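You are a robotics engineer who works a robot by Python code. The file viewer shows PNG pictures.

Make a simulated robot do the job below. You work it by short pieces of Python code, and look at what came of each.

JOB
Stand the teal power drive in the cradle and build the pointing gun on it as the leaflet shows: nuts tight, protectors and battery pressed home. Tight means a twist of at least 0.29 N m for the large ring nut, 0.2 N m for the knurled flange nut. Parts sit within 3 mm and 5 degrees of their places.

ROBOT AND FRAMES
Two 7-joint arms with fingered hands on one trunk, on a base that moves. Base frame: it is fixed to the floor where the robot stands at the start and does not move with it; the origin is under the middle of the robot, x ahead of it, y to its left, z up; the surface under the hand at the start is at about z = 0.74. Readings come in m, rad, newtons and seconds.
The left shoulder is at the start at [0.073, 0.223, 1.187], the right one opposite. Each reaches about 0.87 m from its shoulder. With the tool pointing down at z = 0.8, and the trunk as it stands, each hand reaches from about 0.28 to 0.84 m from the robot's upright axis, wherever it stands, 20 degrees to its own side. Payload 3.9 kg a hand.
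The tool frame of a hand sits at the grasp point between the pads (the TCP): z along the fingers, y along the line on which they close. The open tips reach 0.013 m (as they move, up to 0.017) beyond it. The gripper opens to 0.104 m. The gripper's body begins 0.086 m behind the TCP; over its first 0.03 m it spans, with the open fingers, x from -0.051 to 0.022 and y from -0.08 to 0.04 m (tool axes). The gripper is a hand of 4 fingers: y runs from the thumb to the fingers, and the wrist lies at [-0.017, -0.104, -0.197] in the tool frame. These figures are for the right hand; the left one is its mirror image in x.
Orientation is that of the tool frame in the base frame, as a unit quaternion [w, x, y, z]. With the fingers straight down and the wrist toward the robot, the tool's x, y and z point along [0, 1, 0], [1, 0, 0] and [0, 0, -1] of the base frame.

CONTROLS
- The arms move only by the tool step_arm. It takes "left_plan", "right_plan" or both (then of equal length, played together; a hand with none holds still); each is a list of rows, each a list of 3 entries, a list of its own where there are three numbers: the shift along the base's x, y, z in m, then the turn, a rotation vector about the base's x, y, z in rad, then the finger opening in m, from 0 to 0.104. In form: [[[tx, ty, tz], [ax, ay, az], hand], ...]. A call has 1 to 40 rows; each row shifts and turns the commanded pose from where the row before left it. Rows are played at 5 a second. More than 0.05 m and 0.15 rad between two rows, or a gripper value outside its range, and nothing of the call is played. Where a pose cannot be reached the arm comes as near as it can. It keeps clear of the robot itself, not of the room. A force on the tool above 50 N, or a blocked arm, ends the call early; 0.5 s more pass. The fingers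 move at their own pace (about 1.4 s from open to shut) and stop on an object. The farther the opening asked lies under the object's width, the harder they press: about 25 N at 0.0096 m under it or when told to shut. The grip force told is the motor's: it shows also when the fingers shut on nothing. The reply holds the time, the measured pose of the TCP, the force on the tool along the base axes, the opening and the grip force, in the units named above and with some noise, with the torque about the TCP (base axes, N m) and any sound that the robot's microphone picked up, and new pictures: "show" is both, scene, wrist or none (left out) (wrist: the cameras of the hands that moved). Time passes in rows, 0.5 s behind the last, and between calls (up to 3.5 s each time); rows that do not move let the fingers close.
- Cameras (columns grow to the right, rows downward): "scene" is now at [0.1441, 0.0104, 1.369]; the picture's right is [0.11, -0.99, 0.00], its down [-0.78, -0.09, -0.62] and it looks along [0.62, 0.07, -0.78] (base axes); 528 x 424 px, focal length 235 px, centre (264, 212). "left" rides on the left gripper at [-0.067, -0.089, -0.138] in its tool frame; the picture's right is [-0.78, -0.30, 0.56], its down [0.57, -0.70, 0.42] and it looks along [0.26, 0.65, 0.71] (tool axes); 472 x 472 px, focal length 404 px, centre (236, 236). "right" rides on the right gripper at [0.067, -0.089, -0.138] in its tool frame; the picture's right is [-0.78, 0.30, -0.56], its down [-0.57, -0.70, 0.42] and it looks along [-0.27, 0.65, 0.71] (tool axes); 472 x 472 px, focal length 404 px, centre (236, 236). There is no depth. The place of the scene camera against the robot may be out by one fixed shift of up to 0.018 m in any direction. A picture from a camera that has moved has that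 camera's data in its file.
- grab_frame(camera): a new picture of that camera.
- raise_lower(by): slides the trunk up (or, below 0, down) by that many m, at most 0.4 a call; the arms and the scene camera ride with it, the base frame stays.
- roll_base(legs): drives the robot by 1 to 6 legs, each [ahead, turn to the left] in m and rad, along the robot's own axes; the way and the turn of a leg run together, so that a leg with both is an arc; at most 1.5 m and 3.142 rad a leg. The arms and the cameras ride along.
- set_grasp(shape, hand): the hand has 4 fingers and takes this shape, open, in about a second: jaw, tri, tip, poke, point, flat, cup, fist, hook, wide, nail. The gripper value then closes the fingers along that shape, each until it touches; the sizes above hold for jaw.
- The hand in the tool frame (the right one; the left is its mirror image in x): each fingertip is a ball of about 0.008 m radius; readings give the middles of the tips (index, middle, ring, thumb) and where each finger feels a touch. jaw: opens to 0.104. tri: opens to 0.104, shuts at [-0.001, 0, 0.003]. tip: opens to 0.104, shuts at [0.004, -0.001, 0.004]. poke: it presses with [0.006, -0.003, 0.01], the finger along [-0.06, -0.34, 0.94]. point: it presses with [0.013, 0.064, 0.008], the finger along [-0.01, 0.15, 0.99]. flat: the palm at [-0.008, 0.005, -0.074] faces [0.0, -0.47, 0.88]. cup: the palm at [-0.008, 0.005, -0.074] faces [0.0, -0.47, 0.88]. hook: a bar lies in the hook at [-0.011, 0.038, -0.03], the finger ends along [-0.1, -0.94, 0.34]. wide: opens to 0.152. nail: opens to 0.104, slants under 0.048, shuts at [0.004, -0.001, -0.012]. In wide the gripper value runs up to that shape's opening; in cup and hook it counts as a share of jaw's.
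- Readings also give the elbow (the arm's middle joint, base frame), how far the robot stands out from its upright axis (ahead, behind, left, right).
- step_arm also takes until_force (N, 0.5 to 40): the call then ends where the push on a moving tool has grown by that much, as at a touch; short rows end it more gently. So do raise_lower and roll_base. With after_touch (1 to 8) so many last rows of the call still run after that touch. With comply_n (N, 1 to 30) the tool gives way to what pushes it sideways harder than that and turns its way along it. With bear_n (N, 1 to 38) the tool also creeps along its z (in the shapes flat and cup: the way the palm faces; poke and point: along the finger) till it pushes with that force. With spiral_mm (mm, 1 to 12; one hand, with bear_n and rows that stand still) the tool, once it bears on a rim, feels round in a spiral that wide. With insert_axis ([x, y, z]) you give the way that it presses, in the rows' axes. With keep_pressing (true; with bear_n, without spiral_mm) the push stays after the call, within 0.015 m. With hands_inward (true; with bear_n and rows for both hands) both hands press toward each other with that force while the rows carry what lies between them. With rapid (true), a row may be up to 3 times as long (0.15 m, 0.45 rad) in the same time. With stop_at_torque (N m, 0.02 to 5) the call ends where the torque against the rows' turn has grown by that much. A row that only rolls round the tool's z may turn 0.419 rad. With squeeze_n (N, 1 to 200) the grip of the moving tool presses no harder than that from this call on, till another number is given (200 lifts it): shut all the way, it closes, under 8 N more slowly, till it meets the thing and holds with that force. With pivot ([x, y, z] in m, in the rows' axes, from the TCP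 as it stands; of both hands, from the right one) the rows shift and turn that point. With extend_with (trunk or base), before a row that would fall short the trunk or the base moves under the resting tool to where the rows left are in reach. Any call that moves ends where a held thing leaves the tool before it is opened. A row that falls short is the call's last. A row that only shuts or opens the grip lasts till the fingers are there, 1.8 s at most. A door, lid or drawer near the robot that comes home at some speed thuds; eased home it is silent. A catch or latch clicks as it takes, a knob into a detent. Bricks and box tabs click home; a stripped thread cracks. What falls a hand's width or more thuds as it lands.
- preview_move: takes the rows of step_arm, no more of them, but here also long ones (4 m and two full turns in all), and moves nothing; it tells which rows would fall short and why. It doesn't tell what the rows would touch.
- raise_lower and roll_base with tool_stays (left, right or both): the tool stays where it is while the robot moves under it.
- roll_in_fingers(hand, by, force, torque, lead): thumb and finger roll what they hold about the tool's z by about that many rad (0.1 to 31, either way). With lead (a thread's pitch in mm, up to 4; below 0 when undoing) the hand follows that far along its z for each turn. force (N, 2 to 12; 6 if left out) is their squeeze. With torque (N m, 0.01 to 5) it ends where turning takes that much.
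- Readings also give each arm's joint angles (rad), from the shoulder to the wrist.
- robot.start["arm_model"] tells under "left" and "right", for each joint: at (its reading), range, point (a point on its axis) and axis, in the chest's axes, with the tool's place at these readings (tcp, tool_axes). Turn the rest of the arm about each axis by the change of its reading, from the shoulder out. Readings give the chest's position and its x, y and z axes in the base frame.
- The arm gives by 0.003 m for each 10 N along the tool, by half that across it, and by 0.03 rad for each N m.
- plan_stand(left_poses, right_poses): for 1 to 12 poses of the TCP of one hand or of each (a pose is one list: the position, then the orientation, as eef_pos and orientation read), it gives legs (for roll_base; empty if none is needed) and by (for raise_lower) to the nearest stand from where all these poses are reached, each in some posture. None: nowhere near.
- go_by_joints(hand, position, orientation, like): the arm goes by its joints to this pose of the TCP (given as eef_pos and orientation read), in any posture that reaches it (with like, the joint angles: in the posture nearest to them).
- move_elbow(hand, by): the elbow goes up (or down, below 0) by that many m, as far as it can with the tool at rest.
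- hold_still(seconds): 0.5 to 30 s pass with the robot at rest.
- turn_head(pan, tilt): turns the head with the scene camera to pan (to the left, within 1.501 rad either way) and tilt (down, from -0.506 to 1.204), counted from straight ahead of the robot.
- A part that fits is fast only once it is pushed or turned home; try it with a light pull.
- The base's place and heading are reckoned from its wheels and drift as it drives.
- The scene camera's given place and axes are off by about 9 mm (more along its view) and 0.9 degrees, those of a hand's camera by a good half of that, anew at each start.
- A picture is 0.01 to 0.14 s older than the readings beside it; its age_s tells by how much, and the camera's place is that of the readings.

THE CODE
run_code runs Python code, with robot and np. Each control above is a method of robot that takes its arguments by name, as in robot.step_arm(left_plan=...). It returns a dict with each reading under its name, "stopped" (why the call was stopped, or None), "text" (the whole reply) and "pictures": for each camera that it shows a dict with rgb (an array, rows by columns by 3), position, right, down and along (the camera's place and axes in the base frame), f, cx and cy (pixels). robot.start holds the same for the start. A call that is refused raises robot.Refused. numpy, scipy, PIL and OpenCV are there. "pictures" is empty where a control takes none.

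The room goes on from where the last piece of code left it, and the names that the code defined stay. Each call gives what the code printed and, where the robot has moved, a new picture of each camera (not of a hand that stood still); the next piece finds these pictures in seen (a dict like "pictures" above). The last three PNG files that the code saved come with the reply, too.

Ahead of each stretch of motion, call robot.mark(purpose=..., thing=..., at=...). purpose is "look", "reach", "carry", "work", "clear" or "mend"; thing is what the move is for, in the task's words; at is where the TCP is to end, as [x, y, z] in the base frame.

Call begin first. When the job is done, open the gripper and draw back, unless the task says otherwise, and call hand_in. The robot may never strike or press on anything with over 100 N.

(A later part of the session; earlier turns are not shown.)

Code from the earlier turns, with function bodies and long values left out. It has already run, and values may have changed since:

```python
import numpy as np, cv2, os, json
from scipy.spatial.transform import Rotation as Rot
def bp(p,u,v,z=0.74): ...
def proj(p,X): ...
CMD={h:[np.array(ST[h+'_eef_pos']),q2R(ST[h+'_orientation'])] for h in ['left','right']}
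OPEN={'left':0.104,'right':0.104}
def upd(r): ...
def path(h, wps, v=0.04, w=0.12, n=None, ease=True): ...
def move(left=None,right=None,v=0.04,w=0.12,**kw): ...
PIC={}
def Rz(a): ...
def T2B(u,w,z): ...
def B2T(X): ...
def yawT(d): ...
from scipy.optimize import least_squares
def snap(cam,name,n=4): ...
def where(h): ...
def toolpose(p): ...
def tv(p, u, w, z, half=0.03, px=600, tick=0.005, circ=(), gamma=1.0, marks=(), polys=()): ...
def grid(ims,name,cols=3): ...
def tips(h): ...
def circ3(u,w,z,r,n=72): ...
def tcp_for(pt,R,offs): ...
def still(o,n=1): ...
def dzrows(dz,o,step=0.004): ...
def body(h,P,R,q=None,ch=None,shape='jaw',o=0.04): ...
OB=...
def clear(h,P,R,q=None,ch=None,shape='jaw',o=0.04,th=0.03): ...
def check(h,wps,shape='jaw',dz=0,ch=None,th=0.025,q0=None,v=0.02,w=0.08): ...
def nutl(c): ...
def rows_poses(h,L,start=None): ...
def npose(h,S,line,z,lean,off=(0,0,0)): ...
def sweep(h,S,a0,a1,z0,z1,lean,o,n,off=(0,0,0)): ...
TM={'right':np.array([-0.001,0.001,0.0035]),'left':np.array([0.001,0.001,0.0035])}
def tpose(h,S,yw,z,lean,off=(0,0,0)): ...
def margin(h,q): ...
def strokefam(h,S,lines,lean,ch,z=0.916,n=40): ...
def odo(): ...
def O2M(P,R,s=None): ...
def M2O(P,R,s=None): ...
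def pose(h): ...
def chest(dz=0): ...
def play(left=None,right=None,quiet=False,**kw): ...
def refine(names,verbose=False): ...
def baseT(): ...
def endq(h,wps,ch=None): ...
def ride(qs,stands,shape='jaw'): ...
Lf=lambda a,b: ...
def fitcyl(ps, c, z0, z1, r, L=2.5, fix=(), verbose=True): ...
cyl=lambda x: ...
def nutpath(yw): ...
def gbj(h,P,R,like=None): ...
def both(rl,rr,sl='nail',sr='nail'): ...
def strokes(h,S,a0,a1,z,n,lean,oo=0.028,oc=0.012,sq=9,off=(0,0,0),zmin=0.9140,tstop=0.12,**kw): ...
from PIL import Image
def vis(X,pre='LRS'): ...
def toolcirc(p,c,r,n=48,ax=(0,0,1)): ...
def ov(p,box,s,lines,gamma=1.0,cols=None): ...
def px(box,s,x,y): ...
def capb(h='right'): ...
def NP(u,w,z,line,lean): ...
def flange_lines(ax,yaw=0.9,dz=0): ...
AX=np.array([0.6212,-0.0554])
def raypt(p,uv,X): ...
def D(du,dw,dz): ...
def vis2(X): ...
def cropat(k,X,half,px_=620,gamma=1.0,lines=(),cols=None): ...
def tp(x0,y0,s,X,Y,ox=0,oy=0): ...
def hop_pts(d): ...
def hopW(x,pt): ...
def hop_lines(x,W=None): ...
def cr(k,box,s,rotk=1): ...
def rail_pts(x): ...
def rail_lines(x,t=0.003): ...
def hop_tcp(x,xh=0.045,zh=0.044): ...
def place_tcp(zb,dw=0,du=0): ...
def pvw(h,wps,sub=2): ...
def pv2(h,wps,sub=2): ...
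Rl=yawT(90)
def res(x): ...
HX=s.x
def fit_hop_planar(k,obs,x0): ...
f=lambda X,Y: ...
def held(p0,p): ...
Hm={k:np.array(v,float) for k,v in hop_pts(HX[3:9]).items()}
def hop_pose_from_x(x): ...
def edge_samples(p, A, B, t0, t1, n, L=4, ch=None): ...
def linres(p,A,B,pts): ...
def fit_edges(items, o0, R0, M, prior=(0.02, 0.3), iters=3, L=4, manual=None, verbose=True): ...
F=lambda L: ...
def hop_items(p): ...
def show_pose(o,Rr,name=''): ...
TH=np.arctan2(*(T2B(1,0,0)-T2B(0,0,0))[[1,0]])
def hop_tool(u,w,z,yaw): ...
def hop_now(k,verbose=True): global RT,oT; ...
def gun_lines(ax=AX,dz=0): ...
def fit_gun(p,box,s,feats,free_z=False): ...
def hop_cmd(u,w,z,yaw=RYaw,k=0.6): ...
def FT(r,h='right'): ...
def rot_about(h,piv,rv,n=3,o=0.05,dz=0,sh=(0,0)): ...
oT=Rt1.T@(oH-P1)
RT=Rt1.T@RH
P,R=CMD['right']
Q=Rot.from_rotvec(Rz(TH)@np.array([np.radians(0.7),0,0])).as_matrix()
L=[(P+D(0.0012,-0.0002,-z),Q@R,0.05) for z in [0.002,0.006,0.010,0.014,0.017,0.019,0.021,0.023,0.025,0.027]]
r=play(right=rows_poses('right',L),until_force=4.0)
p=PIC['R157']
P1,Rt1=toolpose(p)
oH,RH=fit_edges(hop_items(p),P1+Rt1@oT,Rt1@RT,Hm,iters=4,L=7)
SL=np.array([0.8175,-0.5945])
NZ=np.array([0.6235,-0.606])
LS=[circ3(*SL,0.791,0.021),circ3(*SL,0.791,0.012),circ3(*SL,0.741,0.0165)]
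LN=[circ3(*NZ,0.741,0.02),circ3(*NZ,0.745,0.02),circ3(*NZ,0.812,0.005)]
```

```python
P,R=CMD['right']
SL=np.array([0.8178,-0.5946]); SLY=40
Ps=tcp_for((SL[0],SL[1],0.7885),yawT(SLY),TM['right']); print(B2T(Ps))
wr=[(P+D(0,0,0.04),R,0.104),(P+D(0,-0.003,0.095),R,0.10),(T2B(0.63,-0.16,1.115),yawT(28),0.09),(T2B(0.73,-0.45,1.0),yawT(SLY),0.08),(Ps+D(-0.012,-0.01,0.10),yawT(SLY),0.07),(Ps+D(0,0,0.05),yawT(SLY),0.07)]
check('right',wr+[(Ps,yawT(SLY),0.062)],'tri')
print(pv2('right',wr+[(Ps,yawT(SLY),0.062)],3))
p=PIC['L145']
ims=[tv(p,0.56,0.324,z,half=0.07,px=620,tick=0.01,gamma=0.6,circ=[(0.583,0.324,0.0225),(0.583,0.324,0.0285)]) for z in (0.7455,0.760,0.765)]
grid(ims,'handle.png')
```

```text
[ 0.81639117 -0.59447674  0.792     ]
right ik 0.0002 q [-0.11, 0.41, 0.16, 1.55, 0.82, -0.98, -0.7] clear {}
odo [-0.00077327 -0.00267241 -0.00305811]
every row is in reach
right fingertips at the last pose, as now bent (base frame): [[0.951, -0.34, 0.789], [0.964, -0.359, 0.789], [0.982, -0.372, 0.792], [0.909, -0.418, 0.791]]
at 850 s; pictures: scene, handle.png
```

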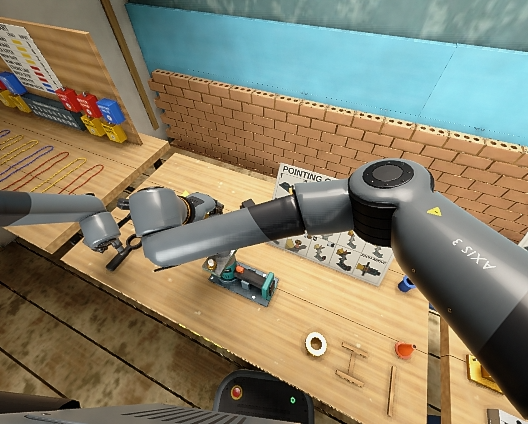

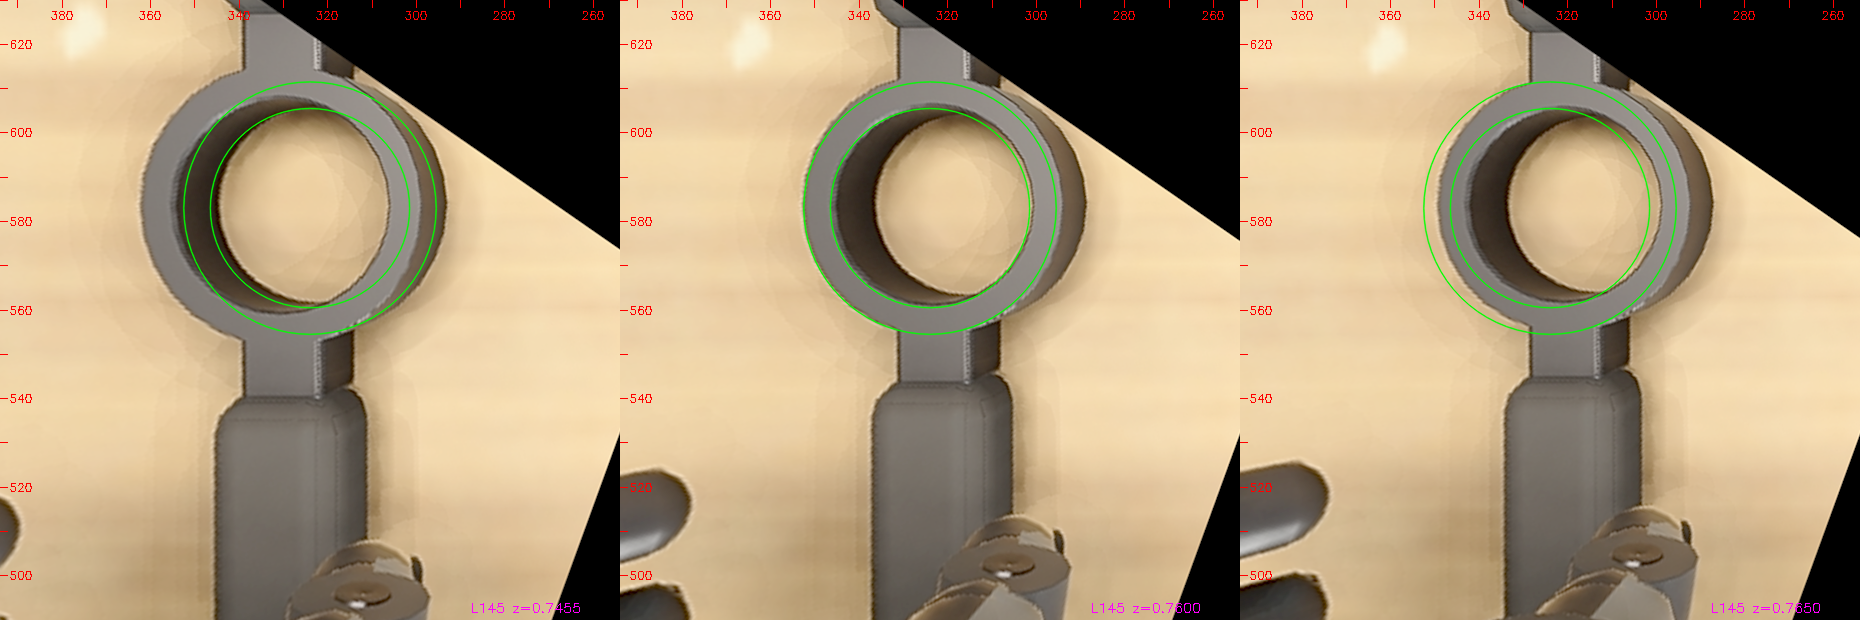

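```python
print(list(OB.keys()))
C,rr=body('right',Ps,yawT(SLY),None,None,'tri',0.062); print(C[:8],rr[:8])
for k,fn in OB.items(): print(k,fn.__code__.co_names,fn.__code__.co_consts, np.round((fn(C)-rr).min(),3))
print(clear('right',Ps,yawT(SLY),None,None,'tri',0.062,0.03))
```

```text
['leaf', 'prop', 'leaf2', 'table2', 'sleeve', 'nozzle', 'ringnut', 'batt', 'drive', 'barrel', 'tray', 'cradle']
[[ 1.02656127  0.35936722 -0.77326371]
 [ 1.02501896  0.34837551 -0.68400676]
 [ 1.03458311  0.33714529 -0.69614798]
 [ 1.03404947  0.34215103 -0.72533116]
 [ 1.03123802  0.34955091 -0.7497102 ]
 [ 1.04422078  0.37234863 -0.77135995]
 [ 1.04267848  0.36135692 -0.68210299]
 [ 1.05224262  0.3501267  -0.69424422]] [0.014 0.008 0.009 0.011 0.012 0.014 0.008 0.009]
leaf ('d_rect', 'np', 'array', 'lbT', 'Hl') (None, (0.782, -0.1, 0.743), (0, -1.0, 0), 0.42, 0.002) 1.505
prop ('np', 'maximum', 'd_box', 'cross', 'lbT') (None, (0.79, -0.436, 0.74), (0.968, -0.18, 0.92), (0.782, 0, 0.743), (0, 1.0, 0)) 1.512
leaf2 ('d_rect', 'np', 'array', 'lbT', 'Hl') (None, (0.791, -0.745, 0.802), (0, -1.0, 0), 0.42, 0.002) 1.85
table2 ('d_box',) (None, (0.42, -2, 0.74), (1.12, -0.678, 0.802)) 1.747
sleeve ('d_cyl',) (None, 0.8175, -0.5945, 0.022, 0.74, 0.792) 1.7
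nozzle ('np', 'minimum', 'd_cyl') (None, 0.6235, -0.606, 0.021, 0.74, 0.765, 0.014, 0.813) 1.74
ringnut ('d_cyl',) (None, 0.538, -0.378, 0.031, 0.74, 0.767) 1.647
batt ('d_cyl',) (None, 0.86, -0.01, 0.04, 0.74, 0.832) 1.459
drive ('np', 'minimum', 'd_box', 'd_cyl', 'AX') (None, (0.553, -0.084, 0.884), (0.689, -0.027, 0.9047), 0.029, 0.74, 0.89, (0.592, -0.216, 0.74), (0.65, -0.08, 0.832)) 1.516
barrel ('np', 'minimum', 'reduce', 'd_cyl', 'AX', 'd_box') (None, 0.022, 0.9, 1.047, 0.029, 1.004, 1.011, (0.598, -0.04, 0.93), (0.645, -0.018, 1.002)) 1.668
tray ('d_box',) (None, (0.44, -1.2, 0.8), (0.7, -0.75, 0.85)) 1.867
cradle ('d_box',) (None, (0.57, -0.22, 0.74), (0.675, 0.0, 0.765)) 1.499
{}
at 850 s; pictures: none, as the robot has not moved
```

```python
import dis,types,builtins
def gl(code):
    s=set(i.argval for i in dis.get_instructions(code) if i.opname in('LOAD_GLOBAL','LOAD_NAME'))
    for c in code.co_consts:
        if isinstance(c,types.CodeType): s|=gl(c)
    return s
G=globals()
use={}
for k,v in list(G.items())+[('OB_'+k,v) for k,v in OB.items()]:
    if isinstance(v,types.FunctionType) and v.__globals__ is G:
        for n in gl(v.__code__):
            if n in G and not isinstance(G[n],(types.FunctionType,types.ModuleType,type)): use.setdefault(n,[]).append(k)
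for n in sorted(use): print(n,':',' '.join(use[n]))
print([k for k,v in G.items() if isinstance(v,types.FunctionType) and v.__globals__ is G and (gl(v.__code__)&{'f','px','vis','res','F'})])
```

```text
AM : fk ik manifold margin
AX : gun_lines fit_gun OB_drive OB_barrel
BLl : leafmatch leafblock
CAL : apply addlm BA specks tablematch toolpose toolcam odo
CAPO : capb
CMD : path play track anchor rel refine shift check rows_to rows_poses strokes endq gbj both pvw rot_about
EU : top tablemap specks tablematch tv
EW : top tablemap specks tablematch tv
EZ : tablematch side
FREE : isfree ortho plane_view
HX : fit_hop_planar
Hl : leafmatch leafblock OB_leaf OB_leaf2
Hm : hop_now
LM : addlm BA addspecks prune leafmatch tablematch nearspecks
LOG : snap
N2 : nutpath
NAIL : nutpath
ND : npose
NM : npose
NOMC : fused prep toolpose toolcam
NOMR : fused prep toolpose toolcam
NSP : addspecks nearspecks
OB : clear occl
OPEN : path play
P0 : nutpath
PIC : res vis snap addlm BA leafmatch tablematch pair _refine0 vis2 cropat cr fit_hop_planar hop_now
PIV : camof O2M M2O
ROB : BA
RT : tool_for obj_at body hop_tool hop_now
RU : place_tcp
RW : place_tcp
RX : gun_lines
RY : place_tcp
Rdown : yawR yawT
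SD : best
SEED : iks
ST : fk ik upd pose snap chest track tips anchor tipcircles check jsim baseT endq both
STAND : snap odo
STF : stud_lines
STN : stud_lines
TH : T2B B2T yawT where chs baseT hop_tool FT rot_about
TM : tpose
ZTP : BA
eR : hop_cmd
err : hop_cmd
fl : dl
ks : res
la : leafmatch leafblock
lb : leafmatch leafblock
lbT : Lf OB_leaf OB_prop OB_leaf2
oT : hop_tool hop_now
obs2 : res
rng : manifold
robot : avg brief play pv ask gbj pv2
['F', 'fit_gun']
at 850 s; pictures: none, as the robot has not moved
```

```python
RHT=RT.copy(); RT=Rz(TH)
def d_hopper(C):
    x=C[:,1]+0.0235; y=np.abs(C[:,0]-0.6218); z=C[:,2]-0.944
    hw=0.0291+0.273*np.clip(x,0,0.0937); ht=0.051+0.573*np.clip(x,0,0.0937)
    d=np.stack([(y-hw)*0.965,(z-ht)*0.868,-z,x-0.0937,-0.008-x],1)
    return np.where((d>0).any(1),np.linalg.norm(np.clip(d,0,None),axis=1),d.max(1))
OB['hopper']=d_hopper
check('right',wr+[(Ps,yawT(SLY),0.062)],'tri')
check('right',wr[:3],'jaw')
check('right',wr[2:]+[(Ps,yawT(SLY),0.062)],'jaw')
# handle: carry and place
HC=np.array([0.5832,0.3235]); Pl=T2B(0.520,0.3235,0.757)
def hplace(zr,du=0,dw=0): return T2B(AX[0]-0.0632+du,AX[1]+dw,zr+0.0115)   # zr = ring bottom
wl=[(Pl,Rl,0.03),(Pl+D(0,-0.01,0.08),Rl,0.024),(T2B(0.50,0.22,1.02),Rl,0.024),(T2B(0.53,0.06,1.10),Rl,0.024),(hplace(1.075),Rl,0.024),(hplace(1.055),Rl,0.024),(hplace(1.011),Rl,0.024),(hplace(1.011),Rl,0.045)]
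check('left',wl,'jaw'); print(pv2('left',wl,3))
```

```text
right ik 0.0002 q [-0.11, 0.41, 0.16, 1.55, 0.82, -0.98, -0.7] clear {'barrel': (-0.008, [0.629, -0.034, 1.04]), 'hopper': (-0.007, [0.584, 0.005, 1.005]), 'leaf': (0.02, [0.853, -0.549, 0.85]), 'sleeve': (0.01, [0.853, -0.578, 0.788])}
right ik 0.0001 q [1.43, 0.79, -1.47, 2.36, 0.78, -1.5, 1.78] clear {'barrel': (0.011, [0.664, -0.03, 1.001]), 'hopper': (-0.007, [0.584, 0.005, 1.005])}
right ik 0.0003 q [-0.11, 0.42, 0.16, 1.55, 0.83, -0.98, -0.7] clear {'barrel': (0.004, [0.658, -0.038, 1.001]), 'hopper': (-0.01, [0.657, 0.008, 1.005]), 'leaf': (0.02, [0.853, -0.549, 0.85]), 'sleeve': (0.01, [0.853, -0.578, 0.788])}
left ik 0.0001 q [1.51, 1.01, -1.7, 2.12, -1.94, 1.73, -0.46] clear {'barrel': (0.02, [0.569, -0.035, 1.019]), 'hopper': (0.023, [0.569, -0.035, 1.019])}
odo [-0.00077327 -0.00267241 -0.00305811]
left hand would fall short: row 11, 12, 13, 14, 15, 16, 17, 18, 19, 20, 21, 22, 23, 24 (row 11: the arm would meet the other arm; short by 0.01 m and 0.0 rad; the last pose is in reach with the trunk moved by 0.15 m; with extend_with the robot looks for a place from which the rows are in reach)
left fingertips at the last pose, as now bent (base frame): [[0.556, 0.112, 1.02], [0.535, 0.108, 1.02], [0.526, 0.064, 1.078], [0.562, 0.047, 1.021]]
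at 850 s; pictures: scene
```

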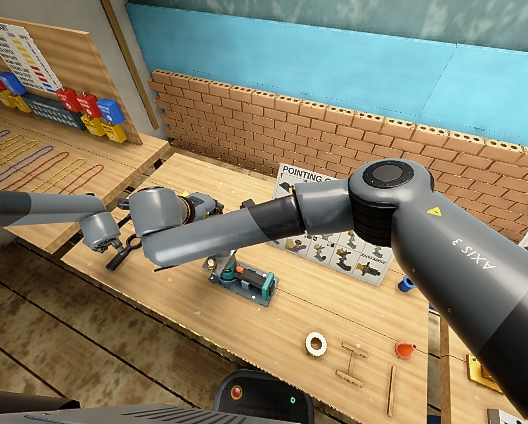

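```python
robot.mark(purpose='clear',thing='yellow hopper',at=wr[1][0].tolist())
r=play(right=still(0.088,1)+still(0.104,2),quiet=True,squeeze_n=200)
r=move(right=wr[:2],v=0.022,quiet=True)
snap('right','R158')
r=robot.set_grasp(shape='jaw',hand='left'); upd(r); OPEN['left']=0.104
robot.mark(purpose='reach',thing='black handle bar',at=Pl.tolist())
r=move(right=wr[2:],left=[(Pl+D(0,0,0.025),Rl,0.06),(Pl,Rl,0.048)],v=0.04)
snap('right','R159');snap('left','L159');snap('scene','S159')
where('left'); print(tips('left'))
Hh=lambda pt: T2B(0.6218,-0.0233,0.944)+Rz(TH+np.radians(90.3))@np.array(pt)
Image.fromarray(np.hstack([ov(PIC['R158'],(0,0,472,472),2,gun_lines()+hop_lines(HX,Hh)),cropat('S159',T2B(0.62,-0.02,0.96),0.12,px_=944)])).save('o.png')
```

```text
left meas-cmd mm [-0.6 -1.9  1.9] rad [-0.002 -0.004  0.008]
right meas-cmd mm [-0.4  0.5  1.7] rad [-0.005  0.004  0.003]
t 864.6 stopped: None
  left P [0.4279, 0.4372, 0.7589] F [-0.4, 0.4, -0.1] T [-0.02, -0.02, -0.02] open 0.048 grip 0.1 q [0.92, 1.08, -1.88, 1.0, -2.18, 0.68, -1.08]
  right P [0.9351, -0.3811, 0.8437] F [-0.7, 0.3, 0.4] T [-0.02, 0.03, 0.01] open 0.0707 grip 0.1 q [-0.19, 0.67, 0.02, 1.72, 0.94, -0.92, -0.45]
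   left joints allow a turn about the tool's z of : [1.745, -1.047]
   right joints allow a turn about the tool's z of : [3.84, -2.967]
left T [0.519  0.3218 0.7589] yaw 90.4 z-axis [ 0.004 -0.002 -1.   ]
[[0.52902384 0.35384205 0.75495897]
 [0.50822383 0.35378279 0.75488131]
 [0.48640469 0.35422592 0.75889863]
 [0.51922473 0.28826555 0.75518316]]
at 865 s; pictures: scene, right, left, o.png
```

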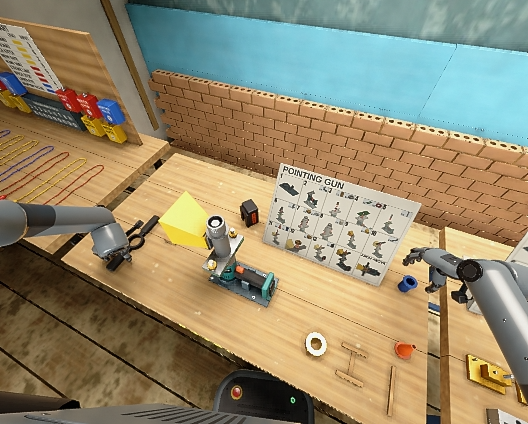

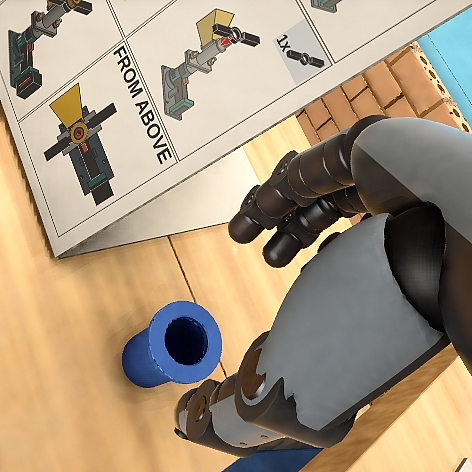

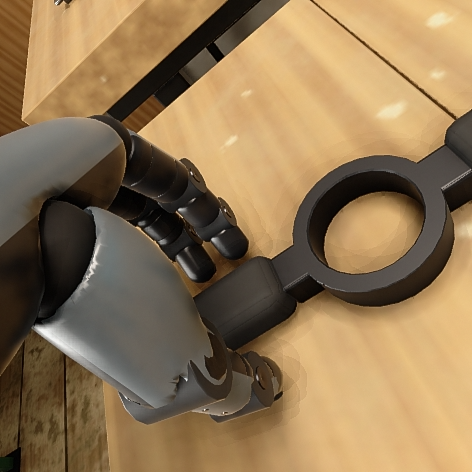

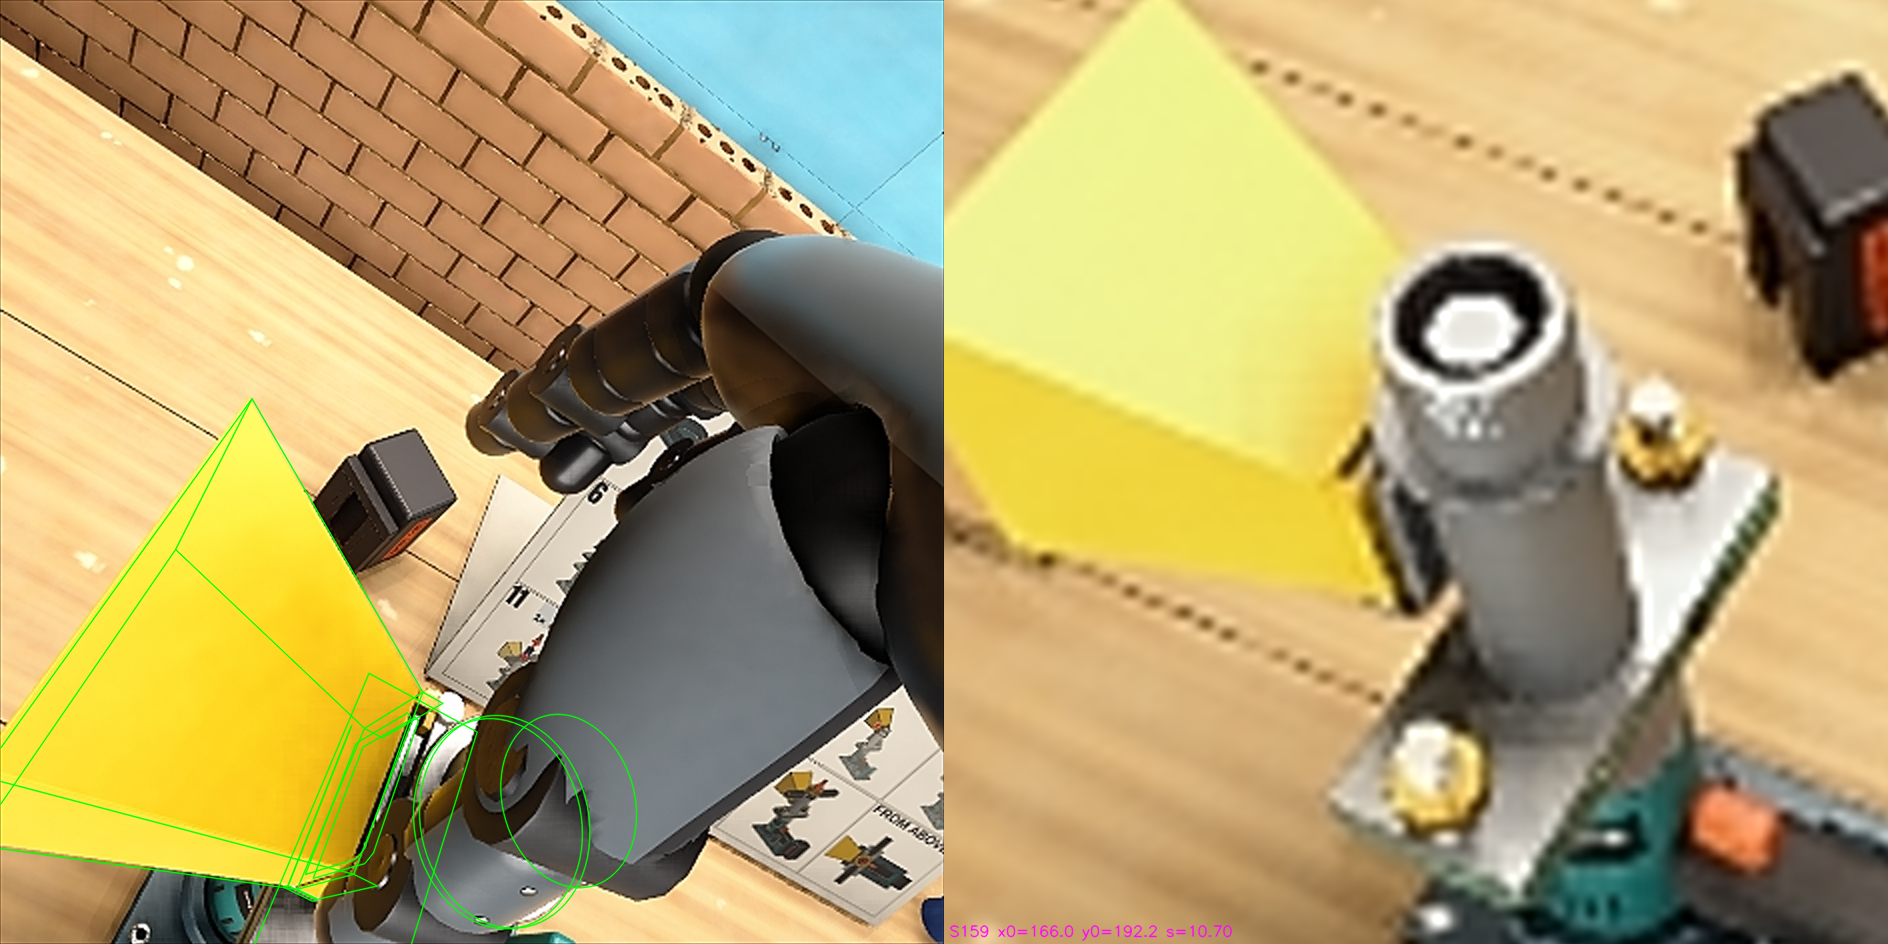

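```python
P,R=CMD['left']
r=play(left=rows_poses('left',[(P+D(0.0005,0.002,-0.001),R,0.038)])+still(0.028,1)+still(0.0,4),squeeze_n=20)
print(tips('left')); snap('left','L160')
p=PIC['L160']
ims=[tv(p,0.57,0.324,z,half=0.05,px=620,tick=0.01,gamma=0.6,circ=[(HC[0],HC[1],0.0225),(HC[0],HC[1],0.0285)]) for z in (0.7455,0.760)]
ims.append(tv(PIC['R159'],SL[0],SL[1],0.7915,half=0.03,px=620,circ=[(SL[0],SL[1],0.021),(SL[0],SL[1],0.0122)]))
grid(ims,'handle.png')
```

```text
left meas-cmd mm [-1.1 -1.5  1.1] rad [-0.002 -0.004  0.008]
t 866.5 stopped: None
  left P [0.4274, 0.4397, 0.7571] F [0.6, -0.1, 0.3] T [0.03, -0.03, 0.0] open 0.0244 grip 19.8 q [0.92, 1.08, -1.88, 0.99, -2.18, 0.67, -1.09]
   left_mean force : [-0.2, 0.14, 0.31]
   left_touch : [[-0.0089, 0.0147, 0.0041], [0.0112, 0.0138, 0.0034], [0.0316, 0.0123, 0.0007], [0.0003, -0.0141, 0.0025]]
   right_mean force : [0.22, -0.12, -0.25]
   left joints allow a turn about the tool's z of : [1.745, -0.873]
[[0.52812917 0.34437962 0.75258466]
 [0.50862695 0.34383426 0.75411306]
 [0.48771956 0.34318211 0.75723647]
 [0.51991762 0.30532243 0.75534977]]
at 867 s; pictures: scene, left, handle.png
```

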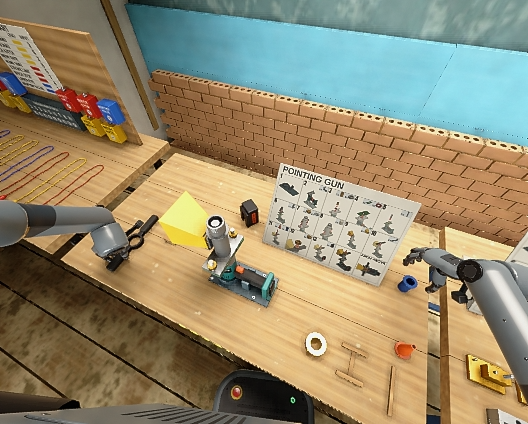

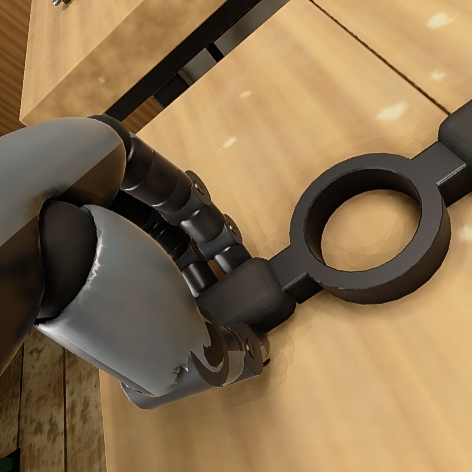

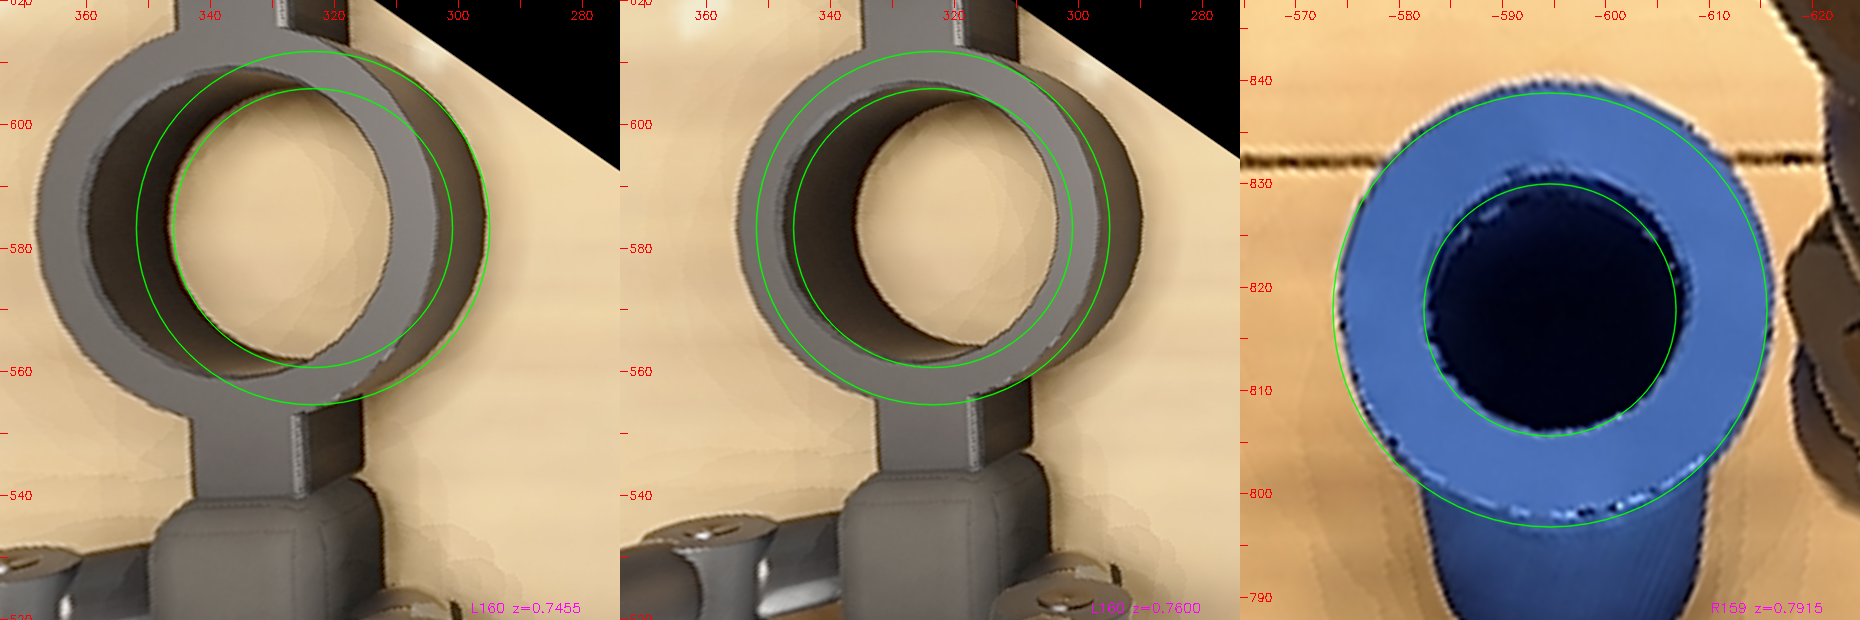

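```python
robot.mark(purpose='carry',thing='black handle bar',at=hplace(1.055).tolist())
r=play(left=dzrows(0.03,0.0,step=0.008)+still(0.0,2)); print(FT(r,'left'))
snap('left','L161')
from scipy.ndimage import map_coordinates
def circ_samples(p,c,Rr,rad,dz,angs,L=3):
    im=p['rgb'].astype(float); im=255*(im/255)**0.7; out=[]; ss=np.arange(-L-1,L+1.01,0.25)
    for a in np.radians(angs):
        X=c+Rr@np.array([rad*np.cos(a),rad*np.sin(a),dz]); X2=c+Rr@np.array([rad*np.cos(a+.01),rad*np.sin(a+.01),dz])
        q=np.ravel(proj(p,X)); d=np.ravel(proj(p,X2))-q; d/=np.linalg.norm(d); n=np.array([-d[1],d[0]])
        if min(q)<4 or max(q)>467: continue
        prof=np.zeros((len(ss),3))
        for k in (-1,0,1):
            pts=q[None]+ss[:,None]*n[None]+k*d[None]
            prof+=np.stack([map_coordinates(im[...,j],[pts[:,1],pts[:,0]],order=1,mode='nearest') for j in range(3)],1)/3
        g=np.linalg.norm(prof[8:]-prof[:-8],axis=1); i=np.argmax(g); w=np.clip(g-0.7*g[i],0,None); w[np.abs(np.arange(len(g))-i)>6]=0
        out.append((a,q+(w*ss[4:-4]).sum()/w.sum()*n))
    return out
def circ_res(p,c,Rr,rad,dz,S):
    out=[]
    for a,q in S:
        for _ in range(2):
            u0=np.ravel(proj(p,c+Rr@np.array([rad*np.cos(a),rad*np.sin(a),dz]))); u1=np.ravel(proj(p,c+Rr@np.array([rad*np.cos(a+.01),rad*np.sin(a+.01),dz])))
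            d=u1-u0; nd=np.linalg.norm(d); a=a+0.01*((q-u0)@d)/nd**2
        out.append((d[0]*(q-u0)[1]-d[1]*(q-u0)[0])/nd)
    return np.array(out)
def ringarcs(x):  # ro, ri_top(near), ri_bot(far), h, ro_bot
    return [(x[0],0,np.arange(25,156,10)),(x[1],0,np.arange(205,336,10)),(x[2],-x[3],np.arange(35,146,10)),(x[0],-x[3],np.arange(225,316,10))]
ps=[PIC[k] for k in ('L121','L145','L159')]
x=np.r_[0.0287,0.0230,0.0228,0.0155,0.7605,0.5835,0.3235,np.zeros(9)]
for it in range(3):
    cen=lambda x,i: T2B(x[5],x[6],x[4])+x[7+3*i:10+3*i]
    S=[[circ_samples(p,cen(x,i),RT,rad,dz,an,4 if it==0 else 2) for rad,dz,an in ringarcs(x)] for i,p in enumerate(ps)]
    def res(x): return np.concatenate([circ_res(p,cen(x,i),RT,rad,dz,S[i][j]) for i,p in enumerate(ps) for j,(rad,dz,an) in enumerate(ringarcs(x))]+[x[7:]/0.0007,[(x[4]-x[3]/2-0.7529)/0.0005]])
    s=least_squares(res,x,x_scale=0.001,loss='soft_l1',f_scale=0.5); x=s.x
print(np.round(x,4),np.std(s.fun)); RG=x[:4].copy()
```

```text
left meas-cmd mm [-1.  -2.   0.4] rad [-0.002 -0.002  0.008]
t 867.8 stopped: None
  left P [0.4275, 0.4392, 0.7864] F [0.3, 0.0, -1.1] T [-0.05, 0.09, -0.02] open 0.0244 grip 19.7 q [0.98, 1.17, -1.88, 1.11, -2.19, 0.72, -1.09]
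   left_mean force : [0.43, -0.18, -0.91]
   left_touch : [[-0.0094, 0.0149, 0.0037], [0.0111, 0.0141, 0.0032], [0.0309, 0.013, 0.0007], [0.0004, -0.0136, 0.0013]]
   right_mean force : [0.0, 0.09, -0.08]
   left joints allow a turn about the tool's z of : [1.92, -1.047]
(array([ 0.38, -0.28, -0.91]), array([-0.027,  0.099, -0.02 ]))
[ 2.940e-02  2.230e-02  2.240e-02  1.680e-02  7.612e-01  5.838e-01
  3.231e-01 -4.000e-04 -0.000e+00  7.000e-04  0.000e+00  1.000e-04
 -3.000e-04  3.000e-04 -1.000e-04 -4.000e-04] 0.3523734456165651
at 868 s; pictures: scene, left
```

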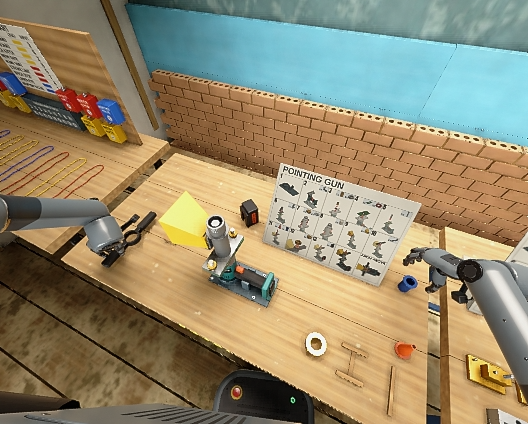

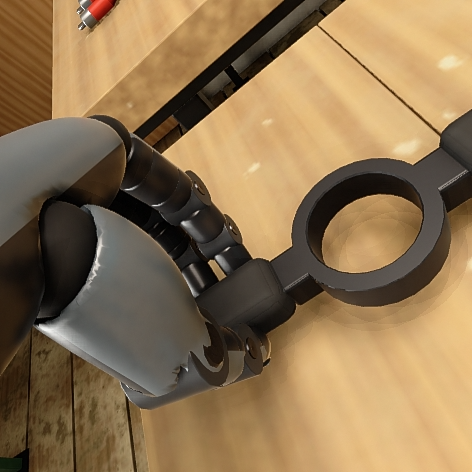

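```python
def fit_ring(p,c0,R0,arcs,prior=(0.01,0.1),L0=6,verbose=True):
    c,Rr=c0.copy(),R0.copy()
    for it in range(4):
        S=[circ_samples(p,c,Rr,rad,dz,an,L0 if it<2 else 2) for rad,dz,an in arcs]
        def res(x):
            Rn=Rr@Rot.from_rotvec([x[3],x[4],0]).as_matrix()
            return np.concatenate([circ_res(p,c+x[:3],Rn,rad,dz,S[j]) for j,(rad,dz,an) in enumerate(arcs) if len(S[j])]+[x[:3]/prior[0],x[3:]/prior[1]])
        s=least_squares(res,np.zeros(5),x_scale=[.001]*3+[.01]*2,loss='soft_l1',f_scale=0.5)
        c=c+s.x[:3]; Rr=Rr@Rot.from_rotvec([s.x[3],s.x[4],0]).as_matrix()
    if verbose: print('rms',np.round(np.std(s.fun),2),'sigma',np.round(np.sqrt(np.diag(np.linalg.inv(s.jac.T@s.jac)))*0.35,4))
    return c,Rr
def ring_lines(c,Rr,arcs): return [np.array([c+Rr@np.array([rad*np.cos(a),rad*np.sin(a),dz]) for a in np.linspace(0,2*np.pi,73)]) for rad,dz,an in arcs]
p0=PIC['L160']; c0,Rr0=fit_ring(p0,T2B(0.5838,0.3255,0.7612),RT,ringarcs(RG)); show_pose(c0,Rr0,'on table')
p=PIC['L161']; Pa,Ra=toolpose(p0); P1,Rt1=toolpose(p)
c,Rr=fit_ring(p,P1+Rt1@Ra.T@(c0-Pa),Rt1@Ra.T@Rr0,ringarcs(RG)); show_pose(c,Rr,'lifted')
cT=Rt1.T@(c-P1); RrT=Rt1.T@Rr; print(cT)
cc=B2T(c)
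a=ov(p,(220,90,472,340),3.7,ring_lines(c,Rr,ringarcs(RG)),0.6)
b=tv(p,cc[0],cc[1],cc[2],half=0.05,px=a.shape[0],tick=0.01,gamma=0.6,polys=[[(cc[0]-0.05,cc[1]+0.008),(cc[0]+0.05,cc[1]+0.008),(cc[0]+0.05,cc[1]-0.008),(cc[0]-0.05,cc[1]-0.008)]])
Image.fromarray(np.hstack([a,b])).save('o.png')
```

```text
rms 0.33 sigma [0.0001 0.0001 0.0002 0.0027 0.0036]
on table [0.5843 0.3261 0.7602] x [ 1.    0.   -0.01] z [ 0.01 -0.    1.  ] yaw 0.0
rms 0.29 sigma [0.0001 0.0001 0.0002 0.0025 0.0032]
lifted [0.5843 0.3266 0.7865] x [ 0.999 -0.    -0.046] z [0.046 0.011 0.999] yaw -0.0
[-0.06458186  0.00148676 -0.00019102]
at 868 s; pictures: o.png
```

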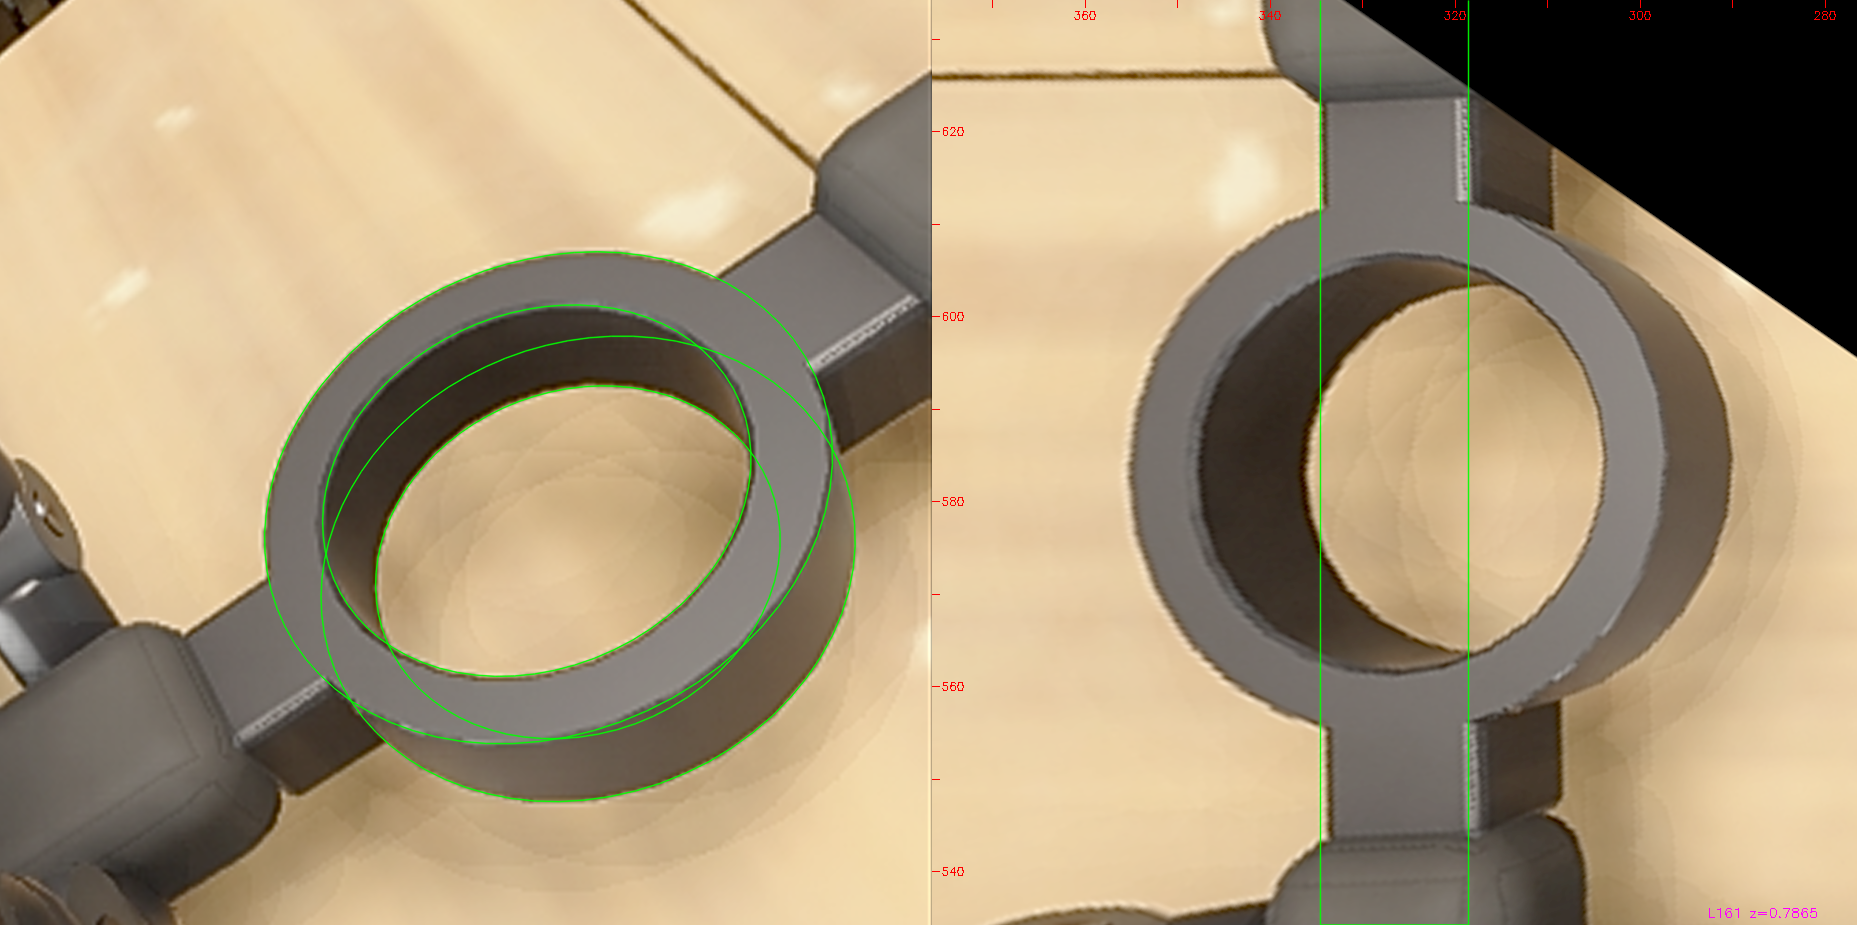

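```python
def onplane(p,uv,c,n):
    o=np.array(p['position']); a=bp(p,uv[0],uv[1],0.5); d=a-o
    return o+d*((c-o)@n)/(d@n)
def bar_yaw(p,c,Rr):
    pts=[]
    for t0,t1 in ((-0.0385,-0.031),(0.031,0.0385)):
        A=c+Rr@[t0,0.008,0]; B=c+Rr@[t1,0.008,0]
        S=edge_samples(p,A,B,0,1,5,L=5); pts+=[Rr.T@(onplane(p,q,c,Rr[:,2])-c) for q in S]
    pts=np.array(pts); k=np.polyfit(pts[:,0],pts[:,1],1); return np.arctan(k[0]),k[1]
ya,hw=bar_yaw(p,c,Rr); print(np.degrees(ya),hw)
Rr=Rr@Rz(ya); show_pose(c,Rr); RrT=Rt1.T@Rr
def ring_tool(u,w,ztop,yaw):
    Rw=Rz(TH+np.radians(yaw)); Rt=Rw@RrT.T
    return T2B(u,w,ztop)-Rt@cT,Rt
HYW=0.6
wl=[(*ring_tool(0.575,0.30,0.90,1.5),0),(*ring_tool(0.575,0.215,1.055,1),0),(*ring_tool(0.595,0.08,1.108,HYW),0),(*ring_tool(AX[0]-0.002,AX[1]+0.015,1.095,HYW),0),(*ring_tool(AX[0],AX[1],1.083,HYW),0)]
last=(*ring_tool(AX[0],AX[1],1.072,HYW),0)
check('left',wl+[last,(*ring_tool(AX[0],AX[1],1.028,HYW),0.024),(*ring_tool(AX[0],AX[1],1.028,HYW),0.045)],'jaw')
print(pv2('left',wl+[last,(*ring_tool(AX[0],AX[1],1.028,HYW),0.024)],3))
rows=path('left',wl,v=0.035); Pc_,Rc_=[x.copy() for x in CMD['left']]
bp_=np.array([[x,y,-0.0085] for x in np.linspace(-0.12,0.12,17) for y in (0,)]+[[0,0.02,-0.0085],[0,-0.02,-0.0085]])
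for dp,dr,o in rows:
    Pc_=Pc_+np.array(dp); Rc_=Rot.from_rotvec(dr).as_matrix()@Rc_
    W=np.array([B2T(Pc_+Rc_@(cT+RrT@q)) for q in bp_]); print(round(min(d_hopper(W).min(),OB['barrel'](W).min())-0.014,3),end=' ')
```

```text
2.420746427683545 0.008106945242721942
 [0.5843 0.3266 0.7865] x [ 0.998  0.042 -0.047] z [0.046 0.011 0.999] yaw 2.4
left ik 0.0002 q [1.49, 1.03, -1.68, 2.16, -2.0, 1.74, -0.43] clear {'barrel': (0.021, [0.568, -0.036, 1.022]), 'hopper': (0.025, [0.569, -0.025, 1.021])}
odo [-0.00077327 -0.00267241 -0.00305811]
every row is in reach
left fingertips at the last pose, as now bent (base frame): [[0.557, 0.1, 1.022], [0.537, 0.096, 1.022], [0.518, 0.09, 1.024], [0.557, 0.06, 1.023]]
0.262 0.239 0.218 0.199 0.182 0.167 0.15 0.131 0.11 0.086 0.059 0.036 0.031 0.03 0.042 0.031 0.024 0.013
at 868 s; pictures: scene
```

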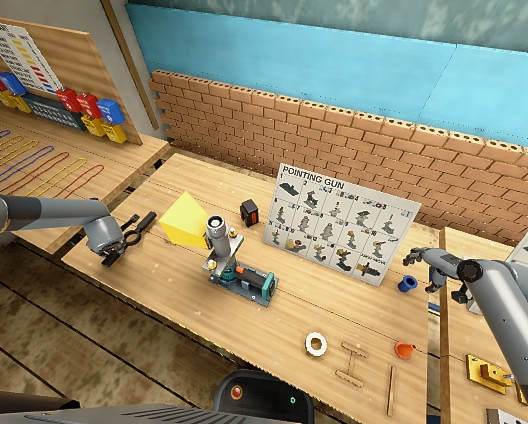

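```python
r=robot.set_grasp(shape='tri',hand='right'); upd(r); OPEN['right']=0.104
SL=np.array([0.8183,-0.5949]); Rs=yawT(SLY); Ps=tcp_for((SL[0],SL[1],0.7885),Rs,TM['right'])
robot.mark(purpose='carry',thing='black handle bar',at=last[0].tolist())
r=move(left=wl,right=[(Ps+D(0,0,0.04),Rs,0.07),(Ps+D(0,0,0.015),Rs,0.062),(Ps,Rs,0.06)],v=0.032,quiet=True)
r=move(left=[last],v=0.004)
snap('left','L162'); snap('right','R162'); snap('scene','S162')
print(tips('right'))
p=PIC['L162']; P1,Rt1=toolpose(p)
c,Rr=fit_ring(p,P1+Rt1@cT,Rt1@RrT,ringarcs(RG)); show_pose(c,Rr,'ring')
Image.fromarray(ov(p,(220,90,472,400),3.7,ring_lines(c,Rr,ringarcs(RG))+gun_lines()[1:4],0.6,cols=[(0,255,0)]*4+[(255,0,0)]*3)).save('o.png')
```

```text
left meas-cmd mm [ 0.  -0.4  0. ] rad [-0.004 -0.002  0.006]
t 874.3 stopped: None
  left P [0.5546, 0.0796, 1.0687] F [-0.1, 1.2, -1.8] T [0.0, 0.09, 0.02] open 0.0237 grip 19.8 q [1.56, 1.1, -1.62, 2.21, -1.91, 1.79, -0.47]
   left_touch : [[-0.0083, 0.0146, 0.004], [0.0111, 0.0144, 0.0029], [0.031, 0.0136, 0.0006], [0.0007, -0.0136, 0.0038]]
   left joints allow a turn about the tool's z of : [0.873, -4.014]
[[ 0.83938488 -0.56059223  0.78946021]
 [ 0.85327819 -0.57673849  0.78855794]
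 [ 0.83067716 -0.61991958  0.84714366]
 [ 0.7871266  -0.61743302  0.78954422]]
rms 0.45 sigma [0.0001 0.0001 0.0002 0.0028 0.0033]
ring [ 0.6216 -0.0574  1.0703] x [ 1.     0.017 -0.021] z [0.02  0.008 1.   ] yaw 1.0
at 874 s; pictures: scene, right, left, o.png
```

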